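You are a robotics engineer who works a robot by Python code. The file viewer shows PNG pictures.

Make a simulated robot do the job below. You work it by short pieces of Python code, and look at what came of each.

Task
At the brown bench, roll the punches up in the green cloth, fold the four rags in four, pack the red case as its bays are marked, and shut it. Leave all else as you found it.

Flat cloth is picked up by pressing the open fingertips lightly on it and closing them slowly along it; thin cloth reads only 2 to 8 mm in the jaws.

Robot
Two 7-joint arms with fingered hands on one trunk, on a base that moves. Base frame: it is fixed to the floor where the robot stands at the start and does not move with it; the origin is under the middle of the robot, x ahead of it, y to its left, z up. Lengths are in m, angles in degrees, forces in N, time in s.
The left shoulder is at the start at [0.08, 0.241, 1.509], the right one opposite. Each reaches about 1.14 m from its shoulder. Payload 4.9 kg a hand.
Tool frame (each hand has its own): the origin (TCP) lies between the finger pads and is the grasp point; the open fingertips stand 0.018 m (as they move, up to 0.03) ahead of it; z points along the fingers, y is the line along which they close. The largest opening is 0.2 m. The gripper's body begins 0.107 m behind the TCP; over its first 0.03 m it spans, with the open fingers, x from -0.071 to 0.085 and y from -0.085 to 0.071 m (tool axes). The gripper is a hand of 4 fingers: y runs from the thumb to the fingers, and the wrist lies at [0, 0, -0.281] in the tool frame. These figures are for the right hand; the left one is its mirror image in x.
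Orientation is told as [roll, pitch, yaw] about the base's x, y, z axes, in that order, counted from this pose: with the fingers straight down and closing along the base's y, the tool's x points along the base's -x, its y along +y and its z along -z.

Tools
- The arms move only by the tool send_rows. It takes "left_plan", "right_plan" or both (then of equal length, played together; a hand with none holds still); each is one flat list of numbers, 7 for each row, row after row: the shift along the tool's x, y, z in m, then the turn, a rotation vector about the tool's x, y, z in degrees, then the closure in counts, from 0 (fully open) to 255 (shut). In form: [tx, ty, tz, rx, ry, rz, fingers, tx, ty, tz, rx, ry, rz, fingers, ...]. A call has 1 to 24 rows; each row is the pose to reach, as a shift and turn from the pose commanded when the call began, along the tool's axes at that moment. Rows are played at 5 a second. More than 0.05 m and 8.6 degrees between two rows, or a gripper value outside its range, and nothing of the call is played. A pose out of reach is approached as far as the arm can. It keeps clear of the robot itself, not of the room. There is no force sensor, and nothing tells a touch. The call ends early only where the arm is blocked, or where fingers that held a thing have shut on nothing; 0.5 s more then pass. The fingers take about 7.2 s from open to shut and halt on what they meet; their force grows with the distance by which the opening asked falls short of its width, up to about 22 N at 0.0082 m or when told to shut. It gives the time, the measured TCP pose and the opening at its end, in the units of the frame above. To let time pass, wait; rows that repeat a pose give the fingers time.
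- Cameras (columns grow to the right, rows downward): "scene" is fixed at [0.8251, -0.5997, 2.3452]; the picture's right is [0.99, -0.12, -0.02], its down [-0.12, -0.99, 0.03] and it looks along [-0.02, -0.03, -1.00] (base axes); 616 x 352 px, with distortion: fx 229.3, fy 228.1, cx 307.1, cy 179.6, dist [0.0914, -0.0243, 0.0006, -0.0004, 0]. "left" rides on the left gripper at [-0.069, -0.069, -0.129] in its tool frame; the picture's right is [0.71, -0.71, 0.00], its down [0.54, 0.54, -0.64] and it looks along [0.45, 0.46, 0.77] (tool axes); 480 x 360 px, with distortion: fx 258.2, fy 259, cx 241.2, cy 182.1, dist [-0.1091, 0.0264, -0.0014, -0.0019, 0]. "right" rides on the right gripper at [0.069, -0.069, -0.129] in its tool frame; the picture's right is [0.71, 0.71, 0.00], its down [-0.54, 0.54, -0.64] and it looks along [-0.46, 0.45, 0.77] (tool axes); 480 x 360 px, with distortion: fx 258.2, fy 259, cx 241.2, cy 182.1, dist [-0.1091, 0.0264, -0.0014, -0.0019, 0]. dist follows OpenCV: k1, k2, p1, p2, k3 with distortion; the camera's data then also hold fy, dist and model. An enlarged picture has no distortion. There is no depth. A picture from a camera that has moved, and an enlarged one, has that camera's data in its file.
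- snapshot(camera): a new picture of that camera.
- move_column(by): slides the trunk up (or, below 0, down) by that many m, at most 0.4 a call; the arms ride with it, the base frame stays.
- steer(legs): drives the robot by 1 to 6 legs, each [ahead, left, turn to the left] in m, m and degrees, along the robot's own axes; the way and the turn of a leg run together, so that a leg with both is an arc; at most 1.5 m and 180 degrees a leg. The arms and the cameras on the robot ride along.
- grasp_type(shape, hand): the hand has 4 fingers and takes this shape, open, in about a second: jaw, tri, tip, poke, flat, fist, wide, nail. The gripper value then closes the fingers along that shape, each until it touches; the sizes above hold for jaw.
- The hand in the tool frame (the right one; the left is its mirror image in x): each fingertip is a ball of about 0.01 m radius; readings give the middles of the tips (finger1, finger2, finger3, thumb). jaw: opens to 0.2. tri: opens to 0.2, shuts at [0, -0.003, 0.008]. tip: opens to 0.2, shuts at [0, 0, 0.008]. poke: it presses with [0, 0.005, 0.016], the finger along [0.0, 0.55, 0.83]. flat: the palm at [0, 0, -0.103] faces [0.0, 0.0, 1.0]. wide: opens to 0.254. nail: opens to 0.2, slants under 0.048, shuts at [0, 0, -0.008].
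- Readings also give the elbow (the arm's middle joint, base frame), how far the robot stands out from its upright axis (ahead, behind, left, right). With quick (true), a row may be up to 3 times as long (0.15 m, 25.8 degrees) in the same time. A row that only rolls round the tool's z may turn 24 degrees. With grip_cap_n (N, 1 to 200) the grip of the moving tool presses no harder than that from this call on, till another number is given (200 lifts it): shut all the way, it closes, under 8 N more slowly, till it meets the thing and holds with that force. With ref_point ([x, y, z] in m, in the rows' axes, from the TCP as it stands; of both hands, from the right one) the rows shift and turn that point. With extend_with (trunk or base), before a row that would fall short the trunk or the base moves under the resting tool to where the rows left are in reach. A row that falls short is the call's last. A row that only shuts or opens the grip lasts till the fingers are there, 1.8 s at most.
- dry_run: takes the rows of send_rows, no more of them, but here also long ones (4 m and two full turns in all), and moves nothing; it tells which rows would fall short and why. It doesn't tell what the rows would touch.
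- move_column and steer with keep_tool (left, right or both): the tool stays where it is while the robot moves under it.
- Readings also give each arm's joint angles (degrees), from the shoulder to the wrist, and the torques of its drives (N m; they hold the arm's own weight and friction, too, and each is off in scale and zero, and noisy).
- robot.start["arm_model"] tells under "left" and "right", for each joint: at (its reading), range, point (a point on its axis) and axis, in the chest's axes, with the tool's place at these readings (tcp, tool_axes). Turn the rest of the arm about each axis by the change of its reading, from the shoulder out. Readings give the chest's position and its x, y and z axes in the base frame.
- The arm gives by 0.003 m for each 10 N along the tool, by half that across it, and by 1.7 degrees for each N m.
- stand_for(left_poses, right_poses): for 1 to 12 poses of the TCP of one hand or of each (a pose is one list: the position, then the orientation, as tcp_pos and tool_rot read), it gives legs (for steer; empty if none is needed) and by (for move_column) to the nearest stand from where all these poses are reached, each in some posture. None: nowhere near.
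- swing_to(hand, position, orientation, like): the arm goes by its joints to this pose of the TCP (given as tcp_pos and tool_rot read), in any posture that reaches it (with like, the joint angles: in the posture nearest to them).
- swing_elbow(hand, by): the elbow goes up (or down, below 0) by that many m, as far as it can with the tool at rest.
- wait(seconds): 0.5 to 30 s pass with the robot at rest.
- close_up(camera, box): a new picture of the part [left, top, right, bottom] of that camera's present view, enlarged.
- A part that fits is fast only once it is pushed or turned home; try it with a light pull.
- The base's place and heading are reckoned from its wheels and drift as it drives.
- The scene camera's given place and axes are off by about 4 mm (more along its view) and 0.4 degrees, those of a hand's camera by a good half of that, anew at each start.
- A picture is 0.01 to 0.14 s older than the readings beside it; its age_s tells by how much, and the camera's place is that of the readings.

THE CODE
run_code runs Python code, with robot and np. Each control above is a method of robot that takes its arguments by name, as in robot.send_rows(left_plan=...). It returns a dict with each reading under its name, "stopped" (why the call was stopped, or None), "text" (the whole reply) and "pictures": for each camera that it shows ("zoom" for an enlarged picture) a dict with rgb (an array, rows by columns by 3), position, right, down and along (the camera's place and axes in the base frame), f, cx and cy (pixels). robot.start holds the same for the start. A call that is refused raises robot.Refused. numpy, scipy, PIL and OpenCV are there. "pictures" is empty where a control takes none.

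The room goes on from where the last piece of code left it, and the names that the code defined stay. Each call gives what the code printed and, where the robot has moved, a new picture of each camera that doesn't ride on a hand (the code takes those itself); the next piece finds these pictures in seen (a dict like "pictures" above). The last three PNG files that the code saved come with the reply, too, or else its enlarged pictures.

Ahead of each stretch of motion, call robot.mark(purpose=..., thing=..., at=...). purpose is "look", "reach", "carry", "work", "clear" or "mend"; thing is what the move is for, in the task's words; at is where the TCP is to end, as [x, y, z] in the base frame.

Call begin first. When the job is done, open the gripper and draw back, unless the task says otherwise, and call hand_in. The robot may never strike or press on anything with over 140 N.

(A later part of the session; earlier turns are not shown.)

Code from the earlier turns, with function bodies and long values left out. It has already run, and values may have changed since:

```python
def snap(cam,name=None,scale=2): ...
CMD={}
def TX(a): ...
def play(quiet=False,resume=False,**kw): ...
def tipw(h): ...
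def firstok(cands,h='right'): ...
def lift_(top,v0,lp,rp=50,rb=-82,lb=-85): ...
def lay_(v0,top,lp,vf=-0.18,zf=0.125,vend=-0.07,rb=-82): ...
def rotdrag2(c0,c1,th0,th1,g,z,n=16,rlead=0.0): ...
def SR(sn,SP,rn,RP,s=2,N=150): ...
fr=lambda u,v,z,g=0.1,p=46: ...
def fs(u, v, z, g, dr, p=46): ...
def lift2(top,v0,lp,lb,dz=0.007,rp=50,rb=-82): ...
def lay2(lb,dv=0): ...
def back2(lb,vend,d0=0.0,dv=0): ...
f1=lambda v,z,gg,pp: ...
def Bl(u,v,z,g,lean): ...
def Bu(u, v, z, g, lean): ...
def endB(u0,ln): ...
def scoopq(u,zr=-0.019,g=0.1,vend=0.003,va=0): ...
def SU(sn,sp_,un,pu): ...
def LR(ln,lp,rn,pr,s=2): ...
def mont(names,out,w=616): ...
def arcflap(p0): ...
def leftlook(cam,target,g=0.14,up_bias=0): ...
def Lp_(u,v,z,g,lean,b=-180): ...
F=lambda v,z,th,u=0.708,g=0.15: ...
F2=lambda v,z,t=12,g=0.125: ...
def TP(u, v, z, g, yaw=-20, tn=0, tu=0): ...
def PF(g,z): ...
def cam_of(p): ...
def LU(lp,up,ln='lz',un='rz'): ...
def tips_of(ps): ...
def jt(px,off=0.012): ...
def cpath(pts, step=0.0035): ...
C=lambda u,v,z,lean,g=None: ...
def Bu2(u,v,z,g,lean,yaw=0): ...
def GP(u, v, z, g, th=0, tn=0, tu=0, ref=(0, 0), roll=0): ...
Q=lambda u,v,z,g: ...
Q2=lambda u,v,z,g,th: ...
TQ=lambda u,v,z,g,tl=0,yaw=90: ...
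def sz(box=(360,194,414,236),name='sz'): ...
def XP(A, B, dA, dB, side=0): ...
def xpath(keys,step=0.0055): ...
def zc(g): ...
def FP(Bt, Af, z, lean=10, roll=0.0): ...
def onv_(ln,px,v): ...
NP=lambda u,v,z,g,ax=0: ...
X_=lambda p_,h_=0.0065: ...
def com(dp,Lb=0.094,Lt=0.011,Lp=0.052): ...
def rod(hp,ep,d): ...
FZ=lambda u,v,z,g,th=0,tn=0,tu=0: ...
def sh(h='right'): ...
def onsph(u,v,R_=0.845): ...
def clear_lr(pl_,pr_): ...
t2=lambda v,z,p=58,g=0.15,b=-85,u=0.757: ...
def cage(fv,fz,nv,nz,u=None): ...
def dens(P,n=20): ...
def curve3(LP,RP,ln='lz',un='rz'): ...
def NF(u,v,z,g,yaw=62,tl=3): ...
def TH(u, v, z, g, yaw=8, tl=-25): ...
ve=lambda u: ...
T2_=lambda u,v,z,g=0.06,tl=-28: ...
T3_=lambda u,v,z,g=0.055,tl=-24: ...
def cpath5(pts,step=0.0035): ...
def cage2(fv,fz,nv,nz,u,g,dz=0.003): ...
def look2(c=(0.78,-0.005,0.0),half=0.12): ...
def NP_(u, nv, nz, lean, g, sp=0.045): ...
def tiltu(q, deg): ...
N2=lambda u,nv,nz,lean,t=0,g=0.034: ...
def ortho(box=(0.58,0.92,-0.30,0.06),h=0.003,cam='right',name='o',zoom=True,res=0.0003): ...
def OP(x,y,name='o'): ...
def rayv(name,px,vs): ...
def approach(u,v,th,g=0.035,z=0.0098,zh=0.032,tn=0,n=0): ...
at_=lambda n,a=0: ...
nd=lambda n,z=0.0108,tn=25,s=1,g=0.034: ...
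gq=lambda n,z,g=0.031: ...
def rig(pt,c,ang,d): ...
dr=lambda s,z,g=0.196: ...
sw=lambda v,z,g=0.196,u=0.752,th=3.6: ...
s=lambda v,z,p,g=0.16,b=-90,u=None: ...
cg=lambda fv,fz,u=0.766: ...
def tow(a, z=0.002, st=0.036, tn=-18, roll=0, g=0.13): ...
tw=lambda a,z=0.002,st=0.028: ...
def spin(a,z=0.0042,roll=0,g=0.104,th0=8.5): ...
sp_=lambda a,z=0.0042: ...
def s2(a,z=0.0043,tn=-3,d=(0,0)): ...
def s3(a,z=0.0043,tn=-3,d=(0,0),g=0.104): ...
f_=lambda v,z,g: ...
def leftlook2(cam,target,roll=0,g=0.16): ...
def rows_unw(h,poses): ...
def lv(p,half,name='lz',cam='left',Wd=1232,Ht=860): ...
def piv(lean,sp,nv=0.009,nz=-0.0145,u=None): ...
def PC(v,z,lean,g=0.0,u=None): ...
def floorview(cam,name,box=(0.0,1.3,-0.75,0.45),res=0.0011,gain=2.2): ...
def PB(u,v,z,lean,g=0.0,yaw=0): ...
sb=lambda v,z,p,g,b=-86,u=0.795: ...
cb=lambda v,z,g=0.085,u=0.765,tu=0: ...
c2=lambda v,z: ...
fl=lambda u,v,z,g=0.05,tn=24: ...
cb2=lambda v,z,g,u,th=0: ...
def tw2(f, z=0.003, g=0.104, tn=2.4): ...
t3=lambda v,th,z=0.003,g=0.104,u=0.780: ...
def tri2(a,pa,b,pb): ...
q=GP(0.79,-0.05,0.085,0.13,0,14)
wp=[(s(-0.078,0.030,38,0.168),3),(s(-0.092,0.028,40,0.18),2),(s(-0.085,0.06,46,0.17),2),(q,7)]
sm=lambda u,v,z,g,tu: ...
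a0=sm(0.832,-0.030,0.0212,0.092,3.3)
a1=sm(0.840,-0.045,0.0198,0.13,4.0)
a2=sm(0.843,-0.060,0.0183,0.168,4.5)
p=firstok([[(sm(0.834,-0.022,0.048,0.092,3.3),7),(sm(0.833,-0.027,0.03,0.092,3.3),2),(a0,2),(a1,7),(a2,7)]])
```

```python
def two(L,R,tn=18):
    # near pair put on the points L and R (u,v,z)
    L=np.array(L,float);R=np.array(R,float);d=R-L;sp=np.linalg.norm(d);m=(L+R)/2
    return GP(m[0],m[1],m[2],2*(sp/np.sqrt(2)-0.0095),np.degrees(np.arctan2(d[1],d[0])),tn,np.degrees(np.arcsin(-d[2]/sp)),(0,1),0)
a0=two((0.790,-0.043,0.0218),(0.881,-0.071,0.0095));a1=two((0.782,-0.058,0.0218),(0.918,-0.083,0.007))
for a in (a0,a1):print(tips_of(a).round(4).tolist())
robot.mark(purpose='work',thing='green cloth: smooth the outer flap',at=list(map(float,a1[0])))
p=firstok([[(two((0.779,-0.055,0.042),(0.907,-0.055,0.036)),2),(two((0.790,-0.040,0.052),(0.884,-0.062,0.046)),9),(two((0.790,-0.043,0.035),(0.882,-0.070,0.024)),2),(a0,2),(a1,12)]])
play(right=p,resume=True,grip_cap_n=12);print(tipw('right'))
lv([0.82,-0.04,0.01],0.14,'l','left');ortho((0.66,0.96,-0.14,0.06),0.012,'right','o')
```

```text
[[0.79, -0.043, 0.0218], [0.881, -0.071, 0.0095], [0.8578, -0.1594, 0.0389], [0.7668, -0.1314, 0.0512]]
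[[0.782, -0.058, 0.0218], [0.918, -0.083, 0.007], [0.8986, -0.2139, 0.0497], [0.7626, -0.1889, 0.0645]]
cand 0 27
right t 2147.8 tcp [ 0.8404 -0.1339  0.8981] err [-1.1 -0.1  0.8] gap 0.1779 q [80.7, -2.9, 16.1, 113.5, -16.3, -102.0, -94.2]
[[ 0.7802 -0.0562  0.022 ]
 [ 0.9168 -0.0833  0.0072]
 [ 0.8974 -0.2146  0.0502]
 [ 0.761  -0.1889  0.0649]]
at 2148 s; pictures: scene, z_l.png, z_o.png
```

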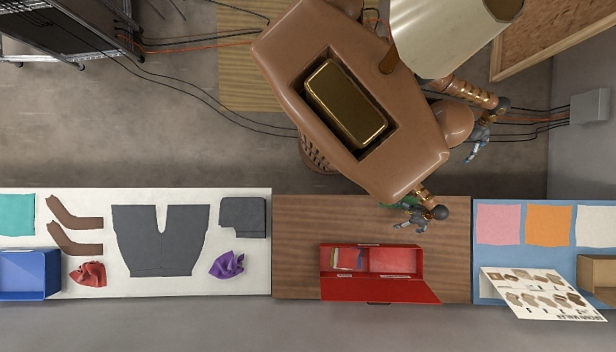

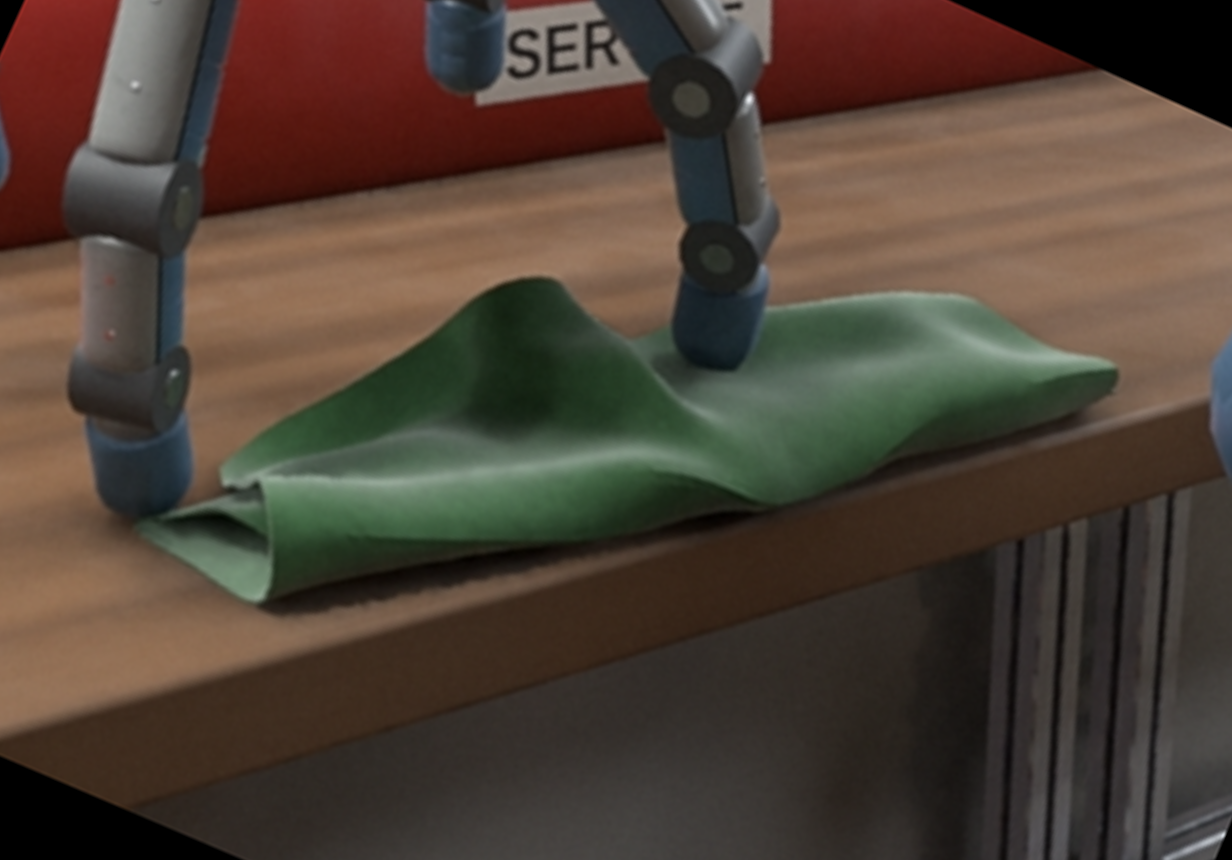

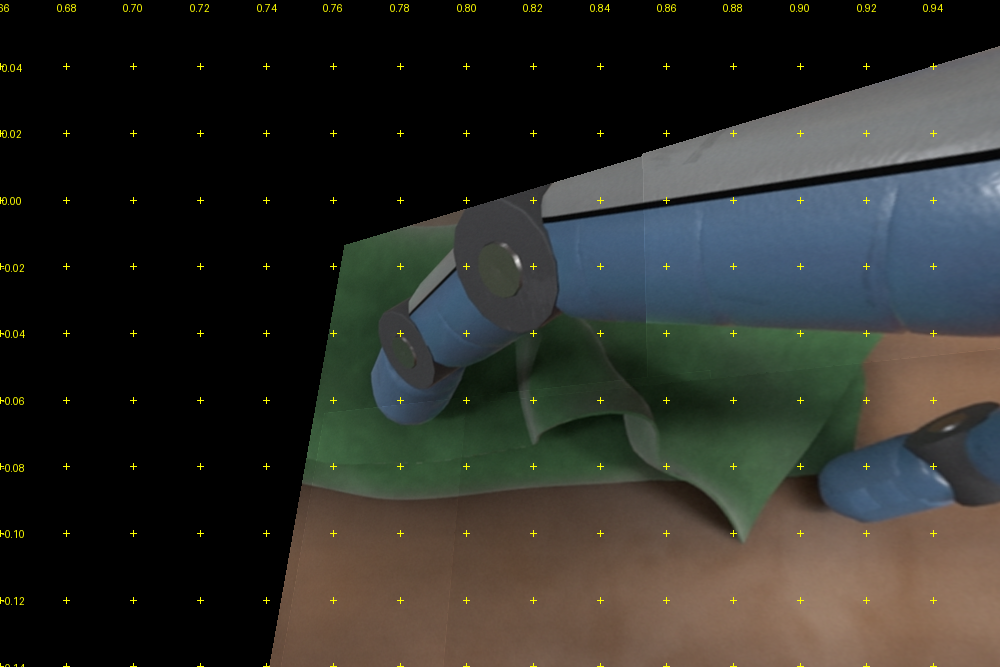

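```python
a0=two((0.783,-0.058,0.0205),(0.870,-0.073,0.0050));a1=two((0.781,-0.061,0.0205),(0.904,-0.077,0.0045))
p=firstok([[(two((0.782,-0.058,0.040),(0.912,-0.080,0.032)),2),(two((0.783,-0.058,0.044),(0.875,-0.073,0.036)),10),(two((0.783,-0.058,0.030),(0.871,-0.073,0.018)),2),(a0,3),(a1,10)]])
play(right=p,resume=True,grip_cap_n=14);print(tipw('right'))
lv([0.82,-0.04,0.01],0.14,'l','left');ortho((0.66,0.96,-0.14,0.06),0.012,'right','o')
```

```text
cand 0 27
right t 2154.3 tcp [ 0.8372 -0.1258  0.8966] err [-1.4  0.4  3.4] gap 0.159 q [79.2, -4.1, 17.1, 114.5, -15.7, -101.8, -96.8]
[[ 0.7807 -0.0609  0.0237]
 [ 0.9071 -0.0734  0.0078]
 [ 0.8925 -0.1946  0.0456]
 [ 0.7687 -0.1794  0.0613]]
at 2154 s; pictures: scene, z_l.png, z_o.png
```

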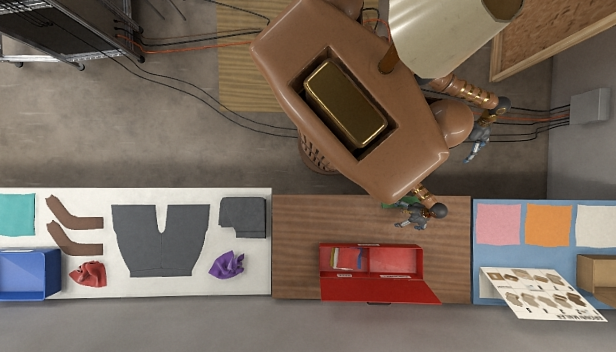

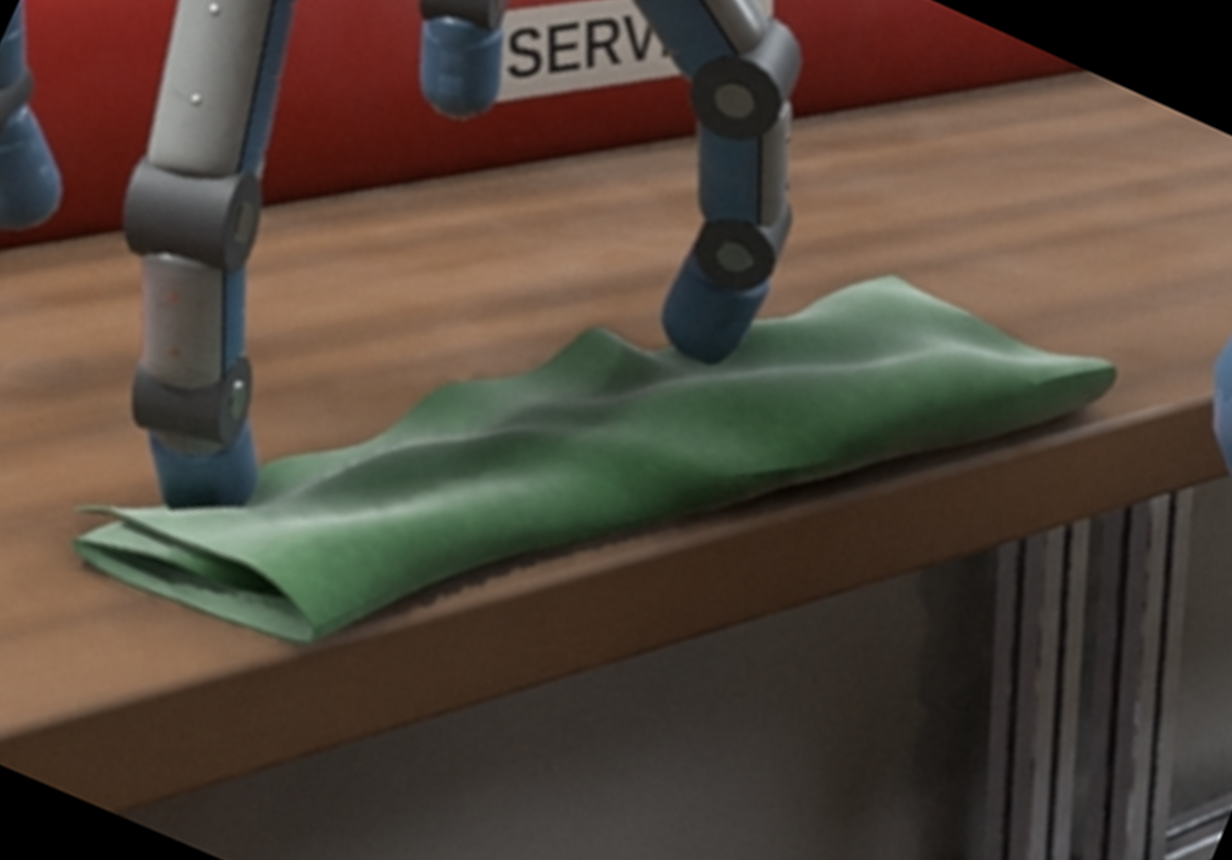

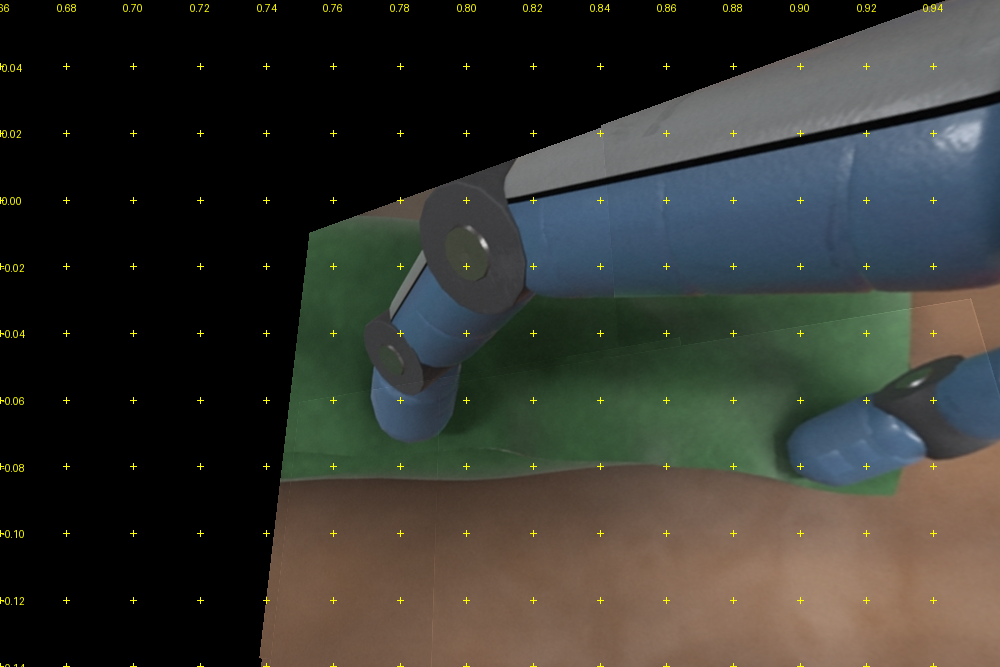

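```python
q=GP(0.745,-0.035,0.062,0.09,0,10,-22)
robot.mark(purpose='reach',thing='punch roll: tighten it',at=list(map(float,q[0])))
print(cam_of(q))
p=firstok([[(two((0.781,-0.061,0.04),(0.904,-0.077,0.03)),2),(q,12)]])
play(right=p,resume=True)
lv([0.715,-0.04,0.005],0.06,'r','right');ortho((0.66,0.96,-0.14,0.06),0.010,'right','o');lv([0.81,-0.04,0.01],0.14,'l','left')
```

```text
(array([ 0.604, -0.011,  0.151]), array([ 0.88, -0.14, -0.46]))
cand 0 14
right t 2157.6 tcp [ 0.7413 -0.0338  0.9239] err [-0.8 -0.1  0.6] gap 0.0876 q [89.7, -26.9, 30.1, 132.0, 30.7, -90.0, -110.6]
at 2158 s; pictures: scene, z_r.png, z_o.png, z_l.png
```

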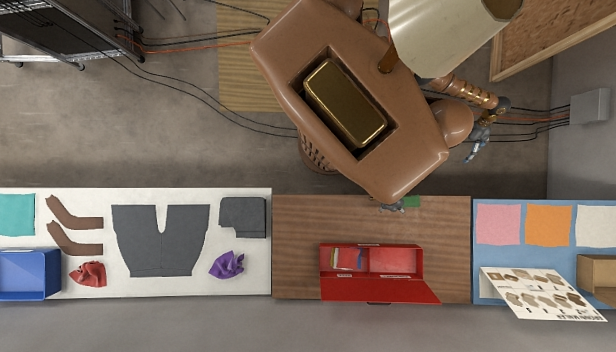

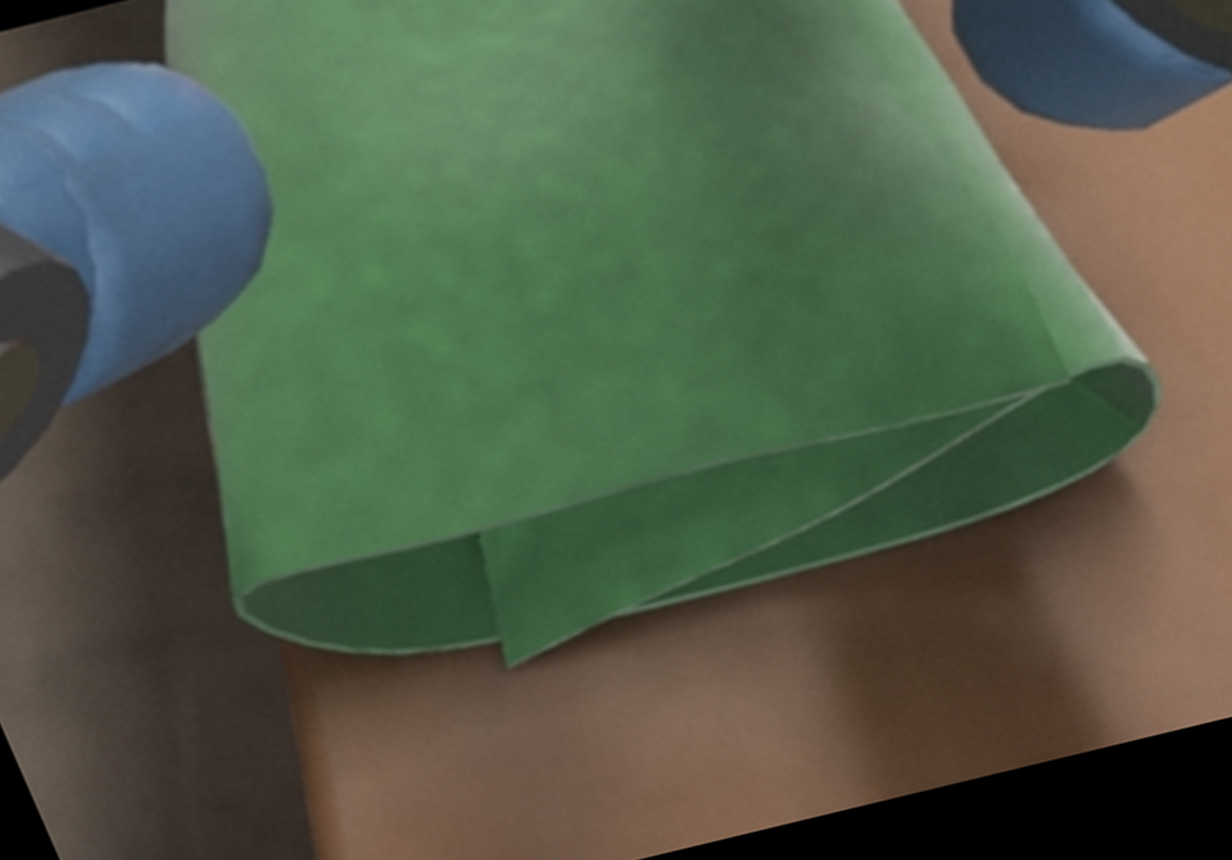

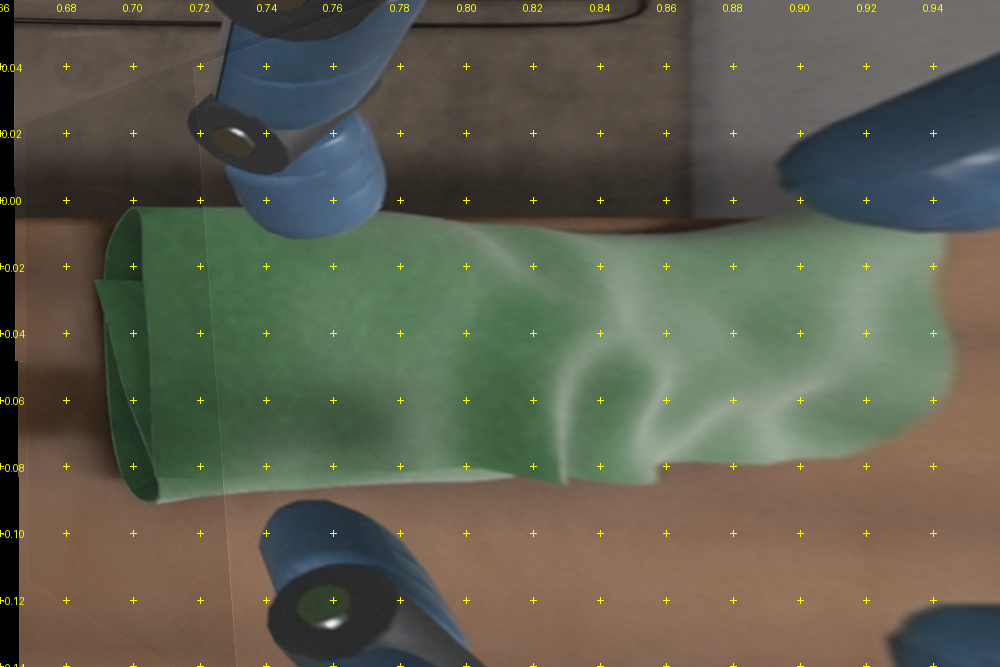

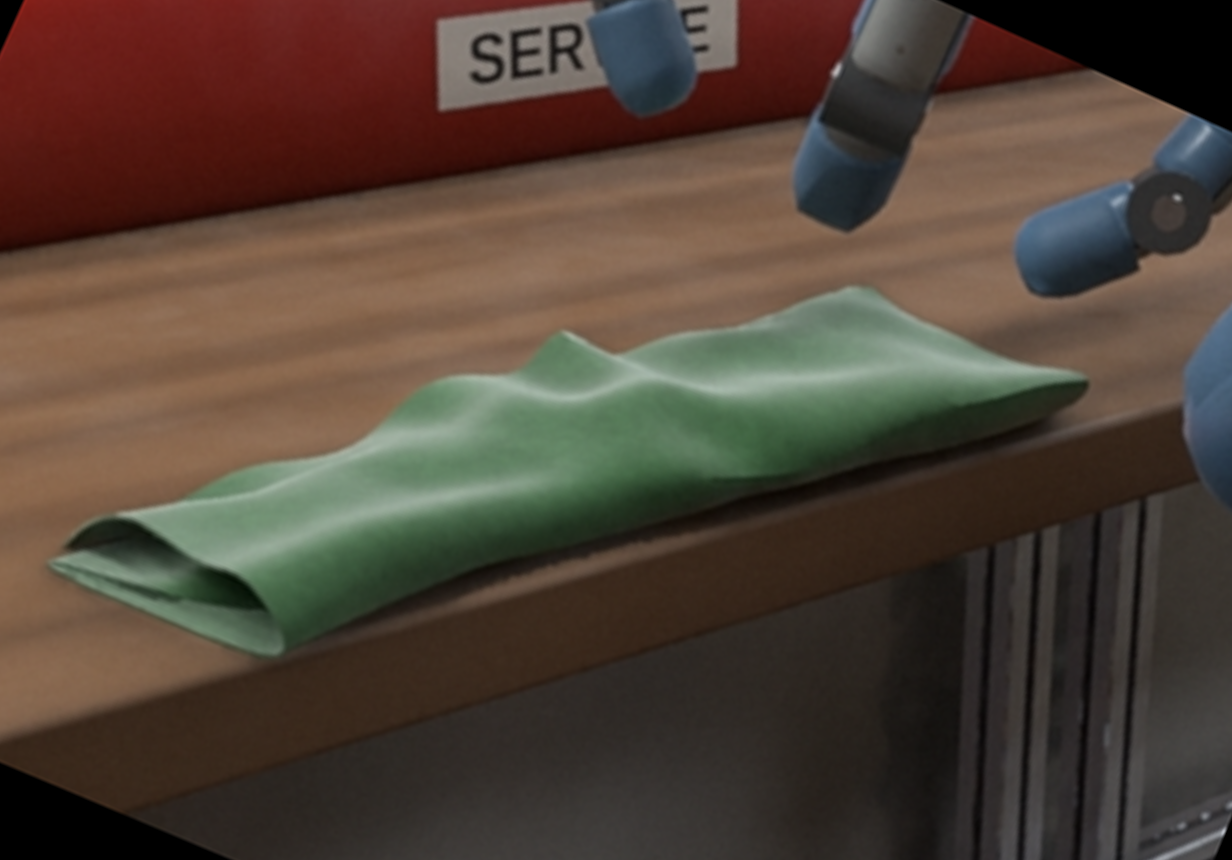

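```python
robot.mark(purpose='mend',thing='punch roll: inner hem slid back',at=list(map(float,cb2(-0.021,0.0095,0.068,0.781,-2)[0])))
p=firstok([[(cb2(0.018,0.035,0.068,0.781,-2),5),(cb2(0.016,0.0098,0.068,0.781,-2),3),(cb2(-0.022,0.0098,0.068,0.781,-2),8)]])
play(right=p,resume=True,quiet=True);print(tipw('right'))
p=firstok([[(cb2(-0.017,0.02,0.068,0.781,-2),1),(cb2(-0.02,0.04,0.068,0.781,-2),2),(cb2(-0.078,0.045,0.068,0.781,-2),4)]])
play(right=p,resume=True)
ortho((0.66,0.96,-0.14,0.06),0.010,'right','o');lv([0.81,-0.05,0.01],0.14,'l','left')
```

```text
cand 0 16
[[ 0.7498 -0.0202  0.0104]
 [ 0.8108 -0.0235  0.0084]
 [ 0.8089 -0.0802  0.0286]
 [ 0.7474 -0.0791  0.0289]]
cand 0 7
right t 2163.2 tcp [ 0.7796 -0.1047  0.9164] err [-0.4  0.2  0.3] gap 0.0675 q [81.4, -14.1, 22.0, 125.8, -4.3, -97.3, -103.5]
at 2163 s; pictures: scene, z_o.png, z_l.png
```

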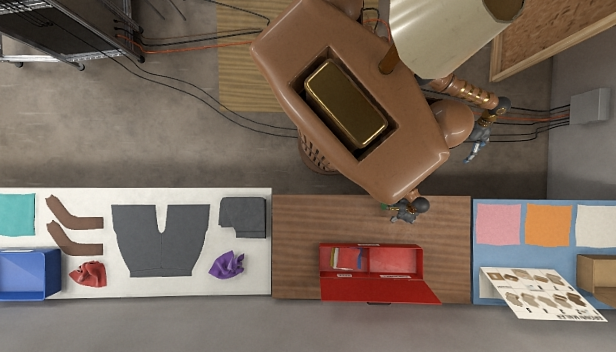

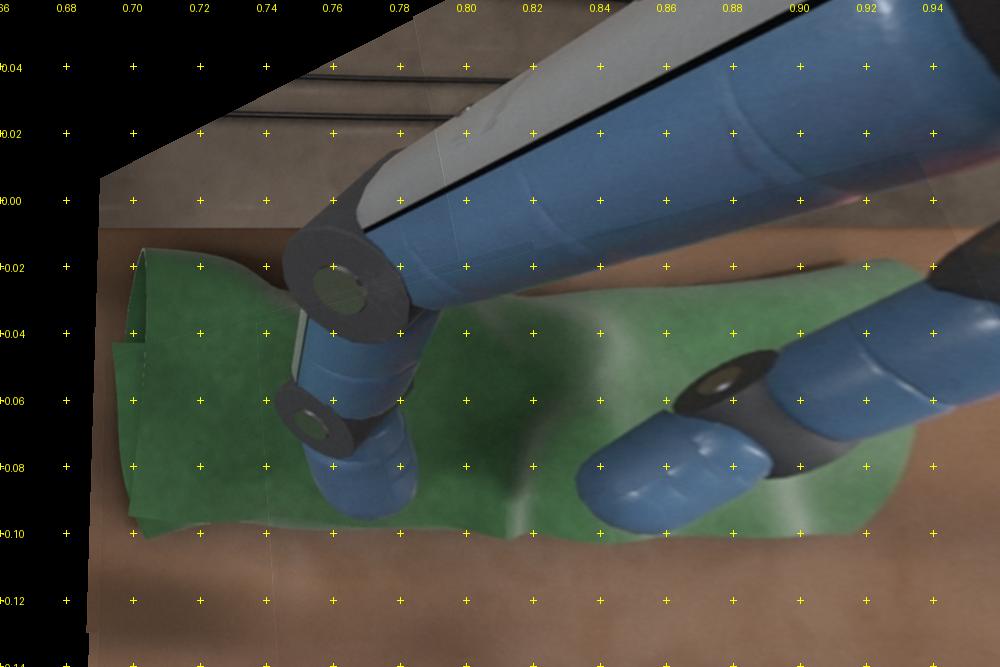

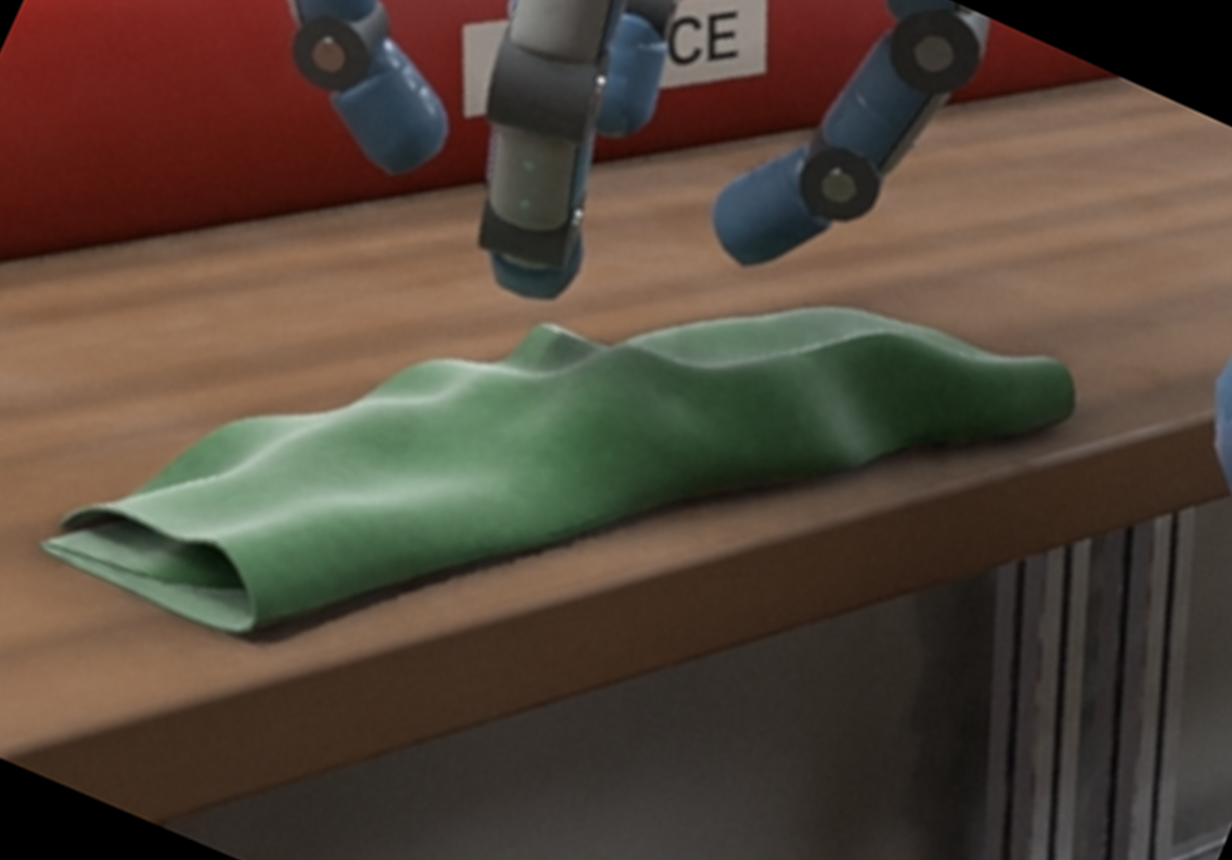

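```python
c_=lambda v,z:cb2(v,z,0.068,0.781,-2)
p=firstok([[(c_(-0.083,0.03),2),(c_(-0.082,0.0218),2),(c_(-0.042,0.0218),8)]])
play(right=p,resume=True);print(tipw('right'))
ortho((0.66,0.96,-0.14,0.06),0.010,'right','o');lv([0.81,-0.04,0.01],0.14,'l','left')
```

```text
cand 0 12
right t 2166.0 tcp [ 0.7784 -0.0691  0.894 ] err [-1.7 -0.1  1.1] gap 0.0681 q [79.8, -19.5, 19.1, 126.7, -4.6, -93.6, -98.2]
[[ 0.7482 -0.0417  0.0222]
 [ 0.8111 -0.0438  0.0219]
 [ 0.8076 -0.1006  0.0418]
 [ 0.7462 -0.0995  0.0421]]
at 2166 s; pictures: scene, z_o.png, z_l.png
```

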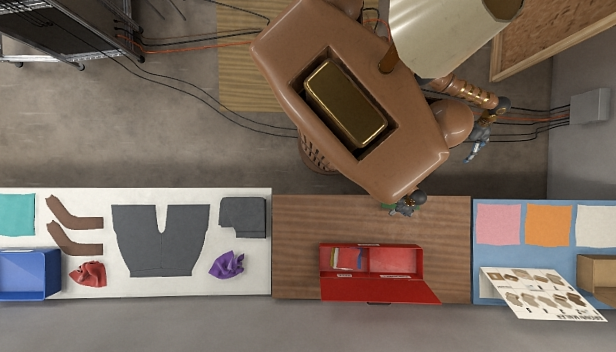

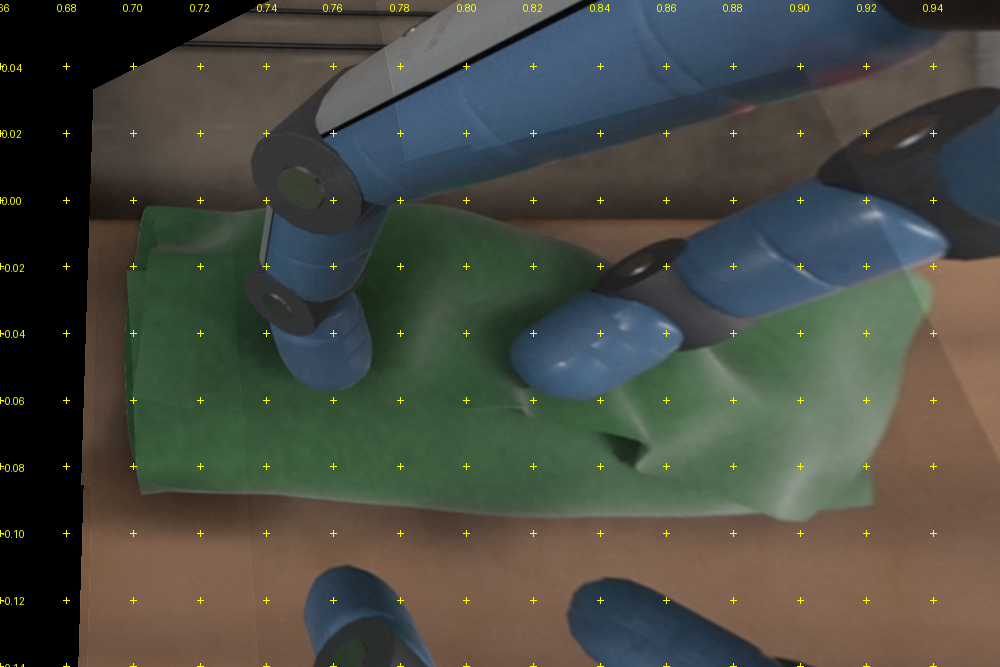

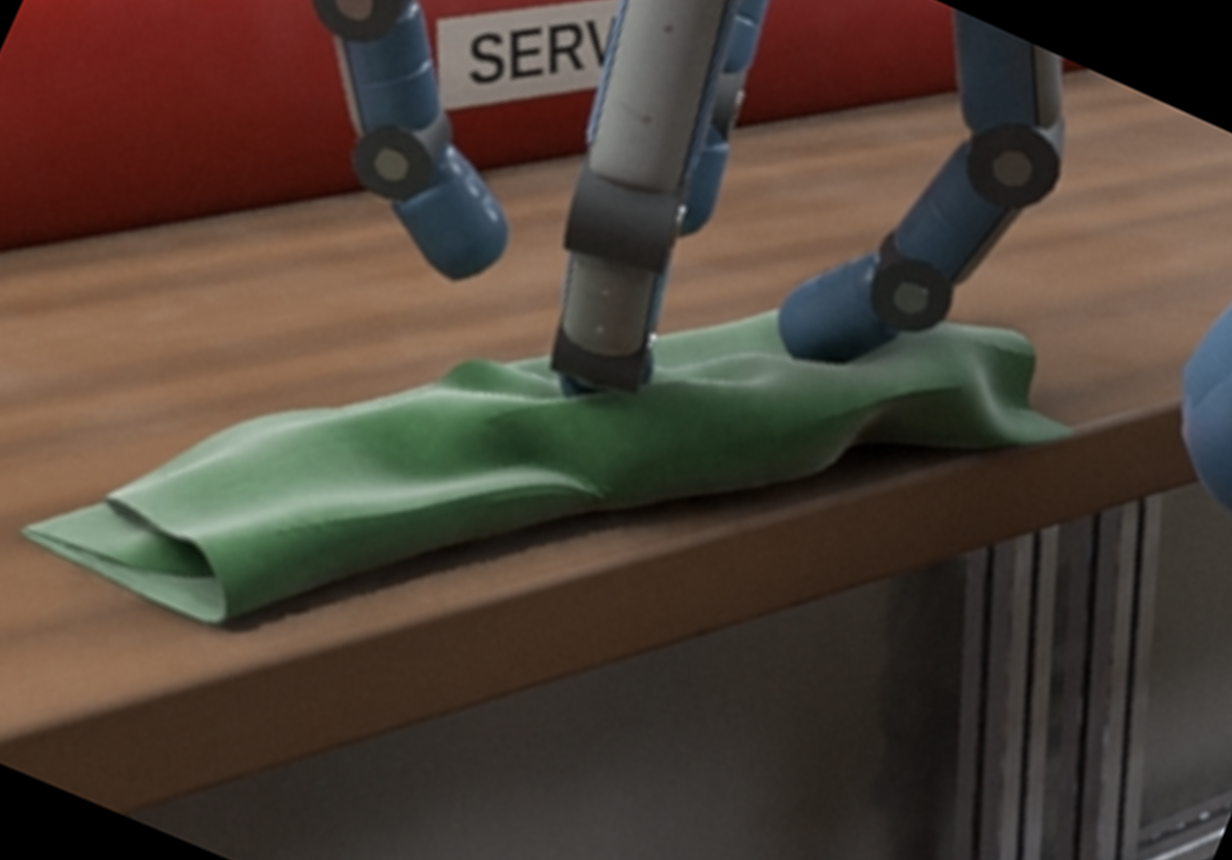

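```python
p=firstok([[(c_(-0.032,0.020),2),(c_(-0.022,0.014),2),(c_(-0.015,0.0075),2),(c_(0.0,0.007),3),(c_(0.012,-0.003),2),(c_(0.03,-0.002),2),(c_(0.035,0.03),2)]])
print(min(tips_of(q)[2,2] for q in p),[tips_of(q)[2].round(3).tolist() for q in p[5:]])
```

```text
cand 0 15
0.01601019706352369 [[0.81, -0.075, 0.027], [0.81, -0.07, 0.026], [0.81, -0.065, 0.026], [0.81, -0.06, 0.026], [0.81, -0.054, 0.021], [0.81, -0.048, 0.016], [0.81, -0.039, 0.017], [0.81, -0.03, 0.017], [0.81, -0.027, 0.033], [0.81, -0.025, 0.049]]
at 2166 s; pictures: scene
```

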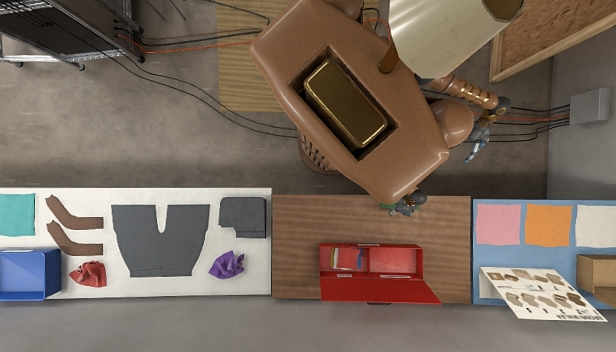

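```python
c3=lambda v,z,tn,g=0.068,u=0.781:GP(u,v,z,g,-2,tn,0,(0,1),0)
p=firstok([[(c3(-0.032,0.020,20),2),(c3(-0.022,0.014,23),2),(c3(-0.015,0.0075,26),2),(c3(0.0,0.007,30),3),(c3(0.012,-0.003,36),2),(c3(0.032,-0.004,38),2)]])
print(min(tips_of(q)[2,2] for q in p),clear_lr(CMD['left'],p))
play(right=p,resume=True);print(tipw('right'))
ortho((0.66,0.96,-0.14,0.06),0.008,'right','o');lv([0.81,-0.02,0.0],0.15,'l','left')
```

```text
cand 0 13
0.03315954358663853 0.18049940752121146
right t 2169.6 tcp [0.7788 0.0128 0.8754] err [-1.5  0.3  0.2] gap 0.0675 q [77.9, -37.2, 0.3, 128.9, -32.5, -71.2, -73.3]
[[ 0.7485  0.0334 -0.0046]
 [ 0.8112  0.0305 -0.0045]
 [ 0.8081 -0.0162  0.0336]
 [ 0.7466 -0.0151  0.034 ]]
at 2170 s; pictures: scene, z_o.png, z_l.png
```

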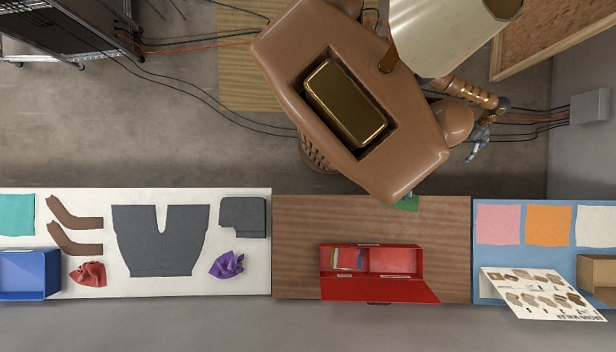

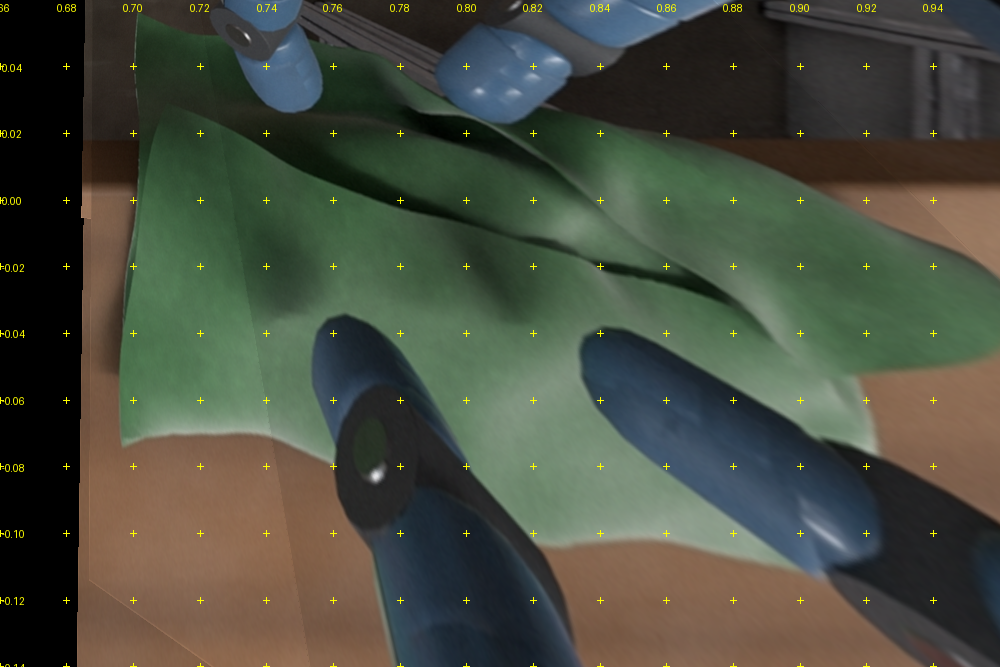

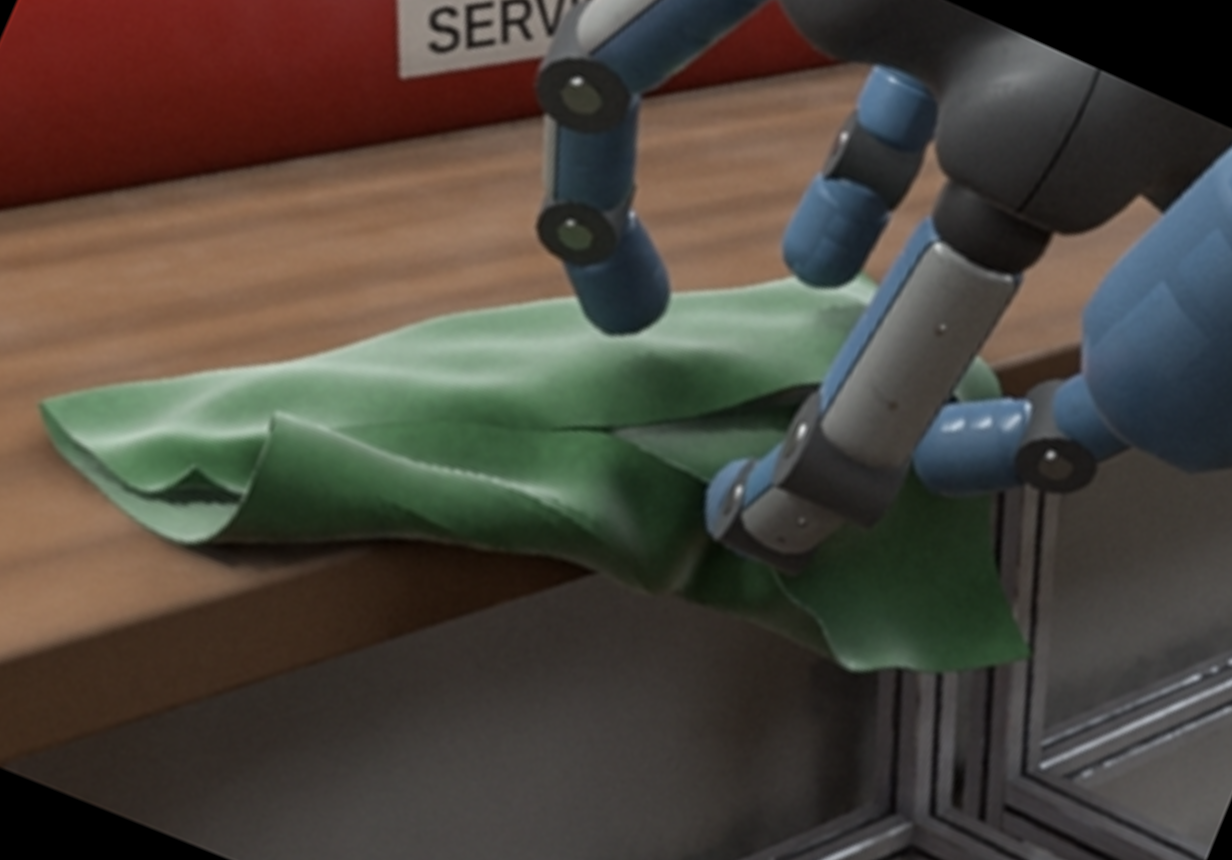

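```python
q=GP(0.79,-0.04,0.075,0.10,0,10,-5)
p=firstok([[(c3(0.034,0.03,32,0.075),2),(q,6)]])
play(right=p,resume=True)
ortho((0.66,0.96,-0.14,0.06),0.008,'right','o');lv([0.81,-0.02,0.0],0.15,'l','left');sz([365,188,435,228])
```

```text
cand 0 8
right t 2172.6 tcp [ 0.7887 -0.0385  0.9371] err [-0.6  0.1  0.3] gap 0.099 q [83.2, -17.4, 20.7, 132.6, 5.8, -104.7, -102.2]
at 2173 s; pictures: scene, z_o.png, z_l.png, z_sz.png
```

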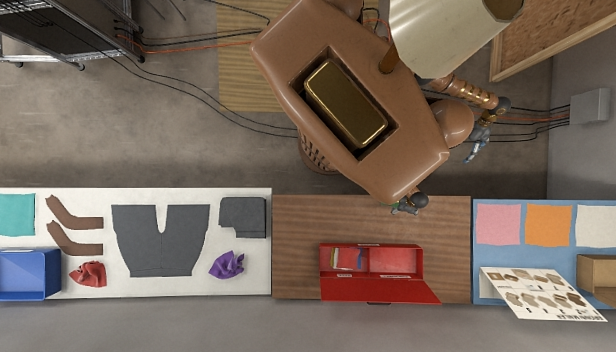

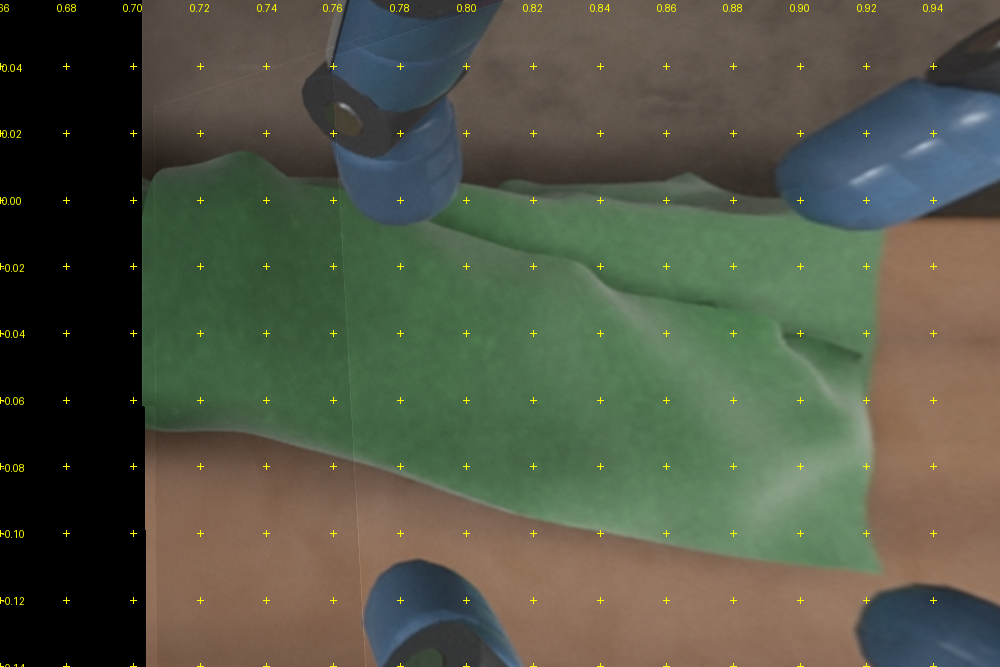

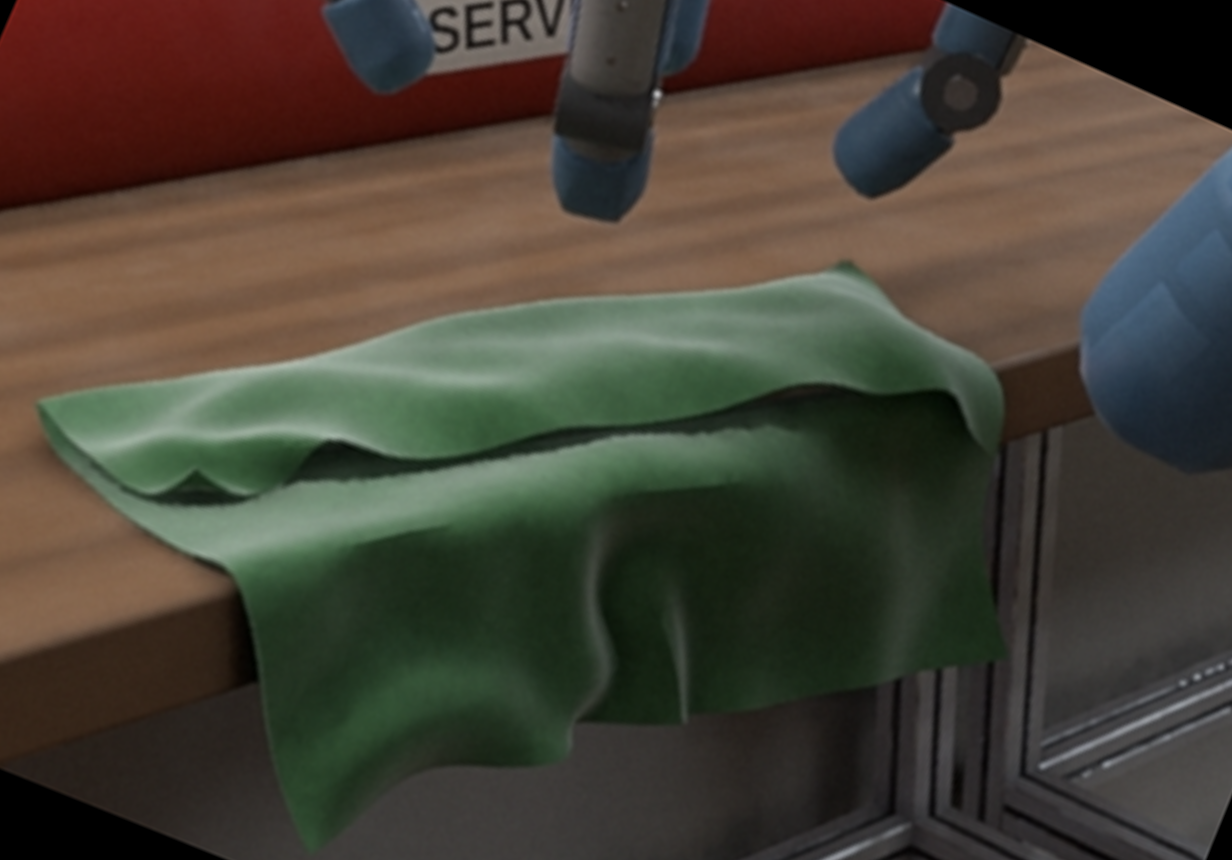

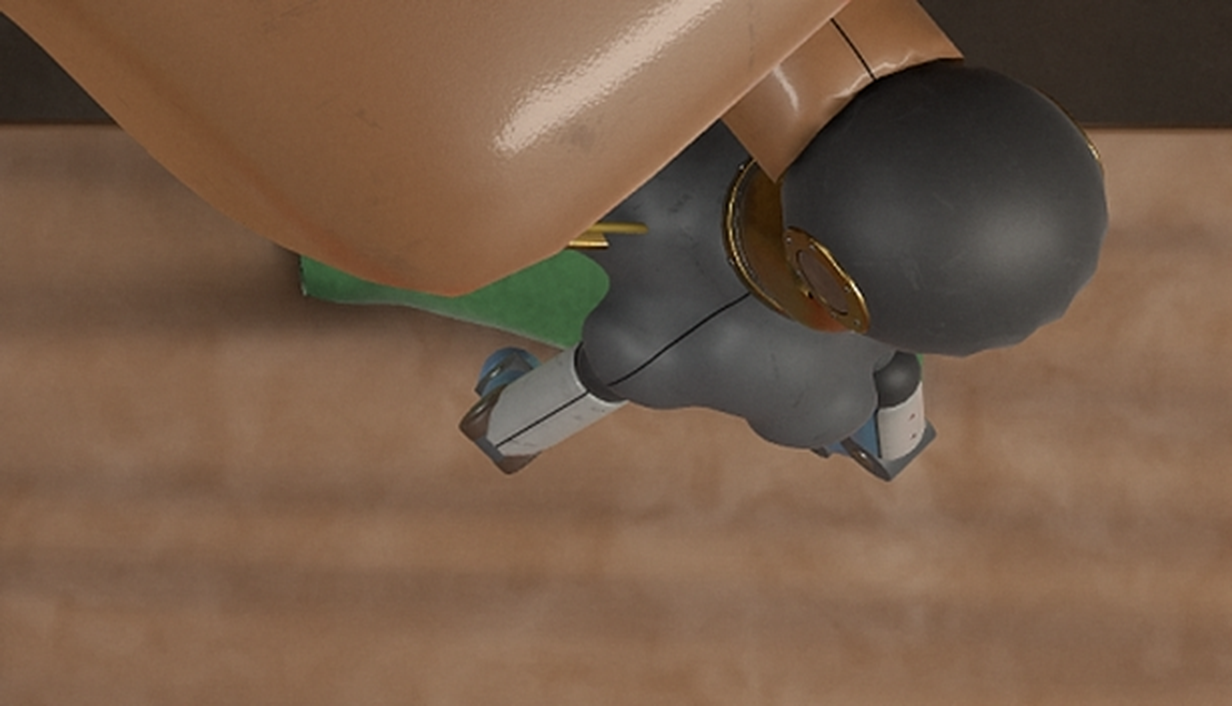

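```python
fp=lambda u,v,z,th,g=0.09:GP(u,v,z,g,th,-13,0,(0,-1),0)
robot.mark(purpose='work',thing='punch roll: square the row',at=list(map(float,fp(0.771,-0.079,0.0095,0)[0])))
print(tips_of(fp(0.769,-0.091,0.0095,-16)).round(3))
p=firstok([[(fp(0.766,-0.102,0.04,-16),5),(fp(0.767,-0.099,0.0095,-16),3),(fp(0.769,-0.091,0.0095,-16),2),(fp(0.771,-0.0795,0.0095,1),7)]])
play(right=p,resume=True);print(tipw('right'))
ortho((0.66,0.96,-0.14,0.06),0.008,'right','o');lv([0.81,-0.02,0.0],0.15,'l','left')
```

```text
[[ 0.753 -0.008  0.027]
 [ 0.827 -0.029  0.027]
 [ 0.806 -0.102  0.009]
 [ 0.732 -0.08   0.009]]
cand 0 17
STOPPED: stopped in row 4 (right hand): the arm was blocked (arm near the robot's body); the commanded pose is now the measured one
stopped in row 4 (right hand): the arm was blocked (arm near the robot's body); the commanded pose is now the measured one
Traceback (most recent call last):
  File "code881", line 5, in <module>
    play(right=p,resume=True);print(tipw('right'))
    ~~~~^^^^^^^^^^^^^^^^^^^^^
  File "code155", line 15, in play
    raise Halt(r['stopped'])
Halt: stopped in row 4 (right hand): the arm was blocked (arm near the robot's body); the commanded pose is now the measured one
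at 2176 s; pictures: scene
```

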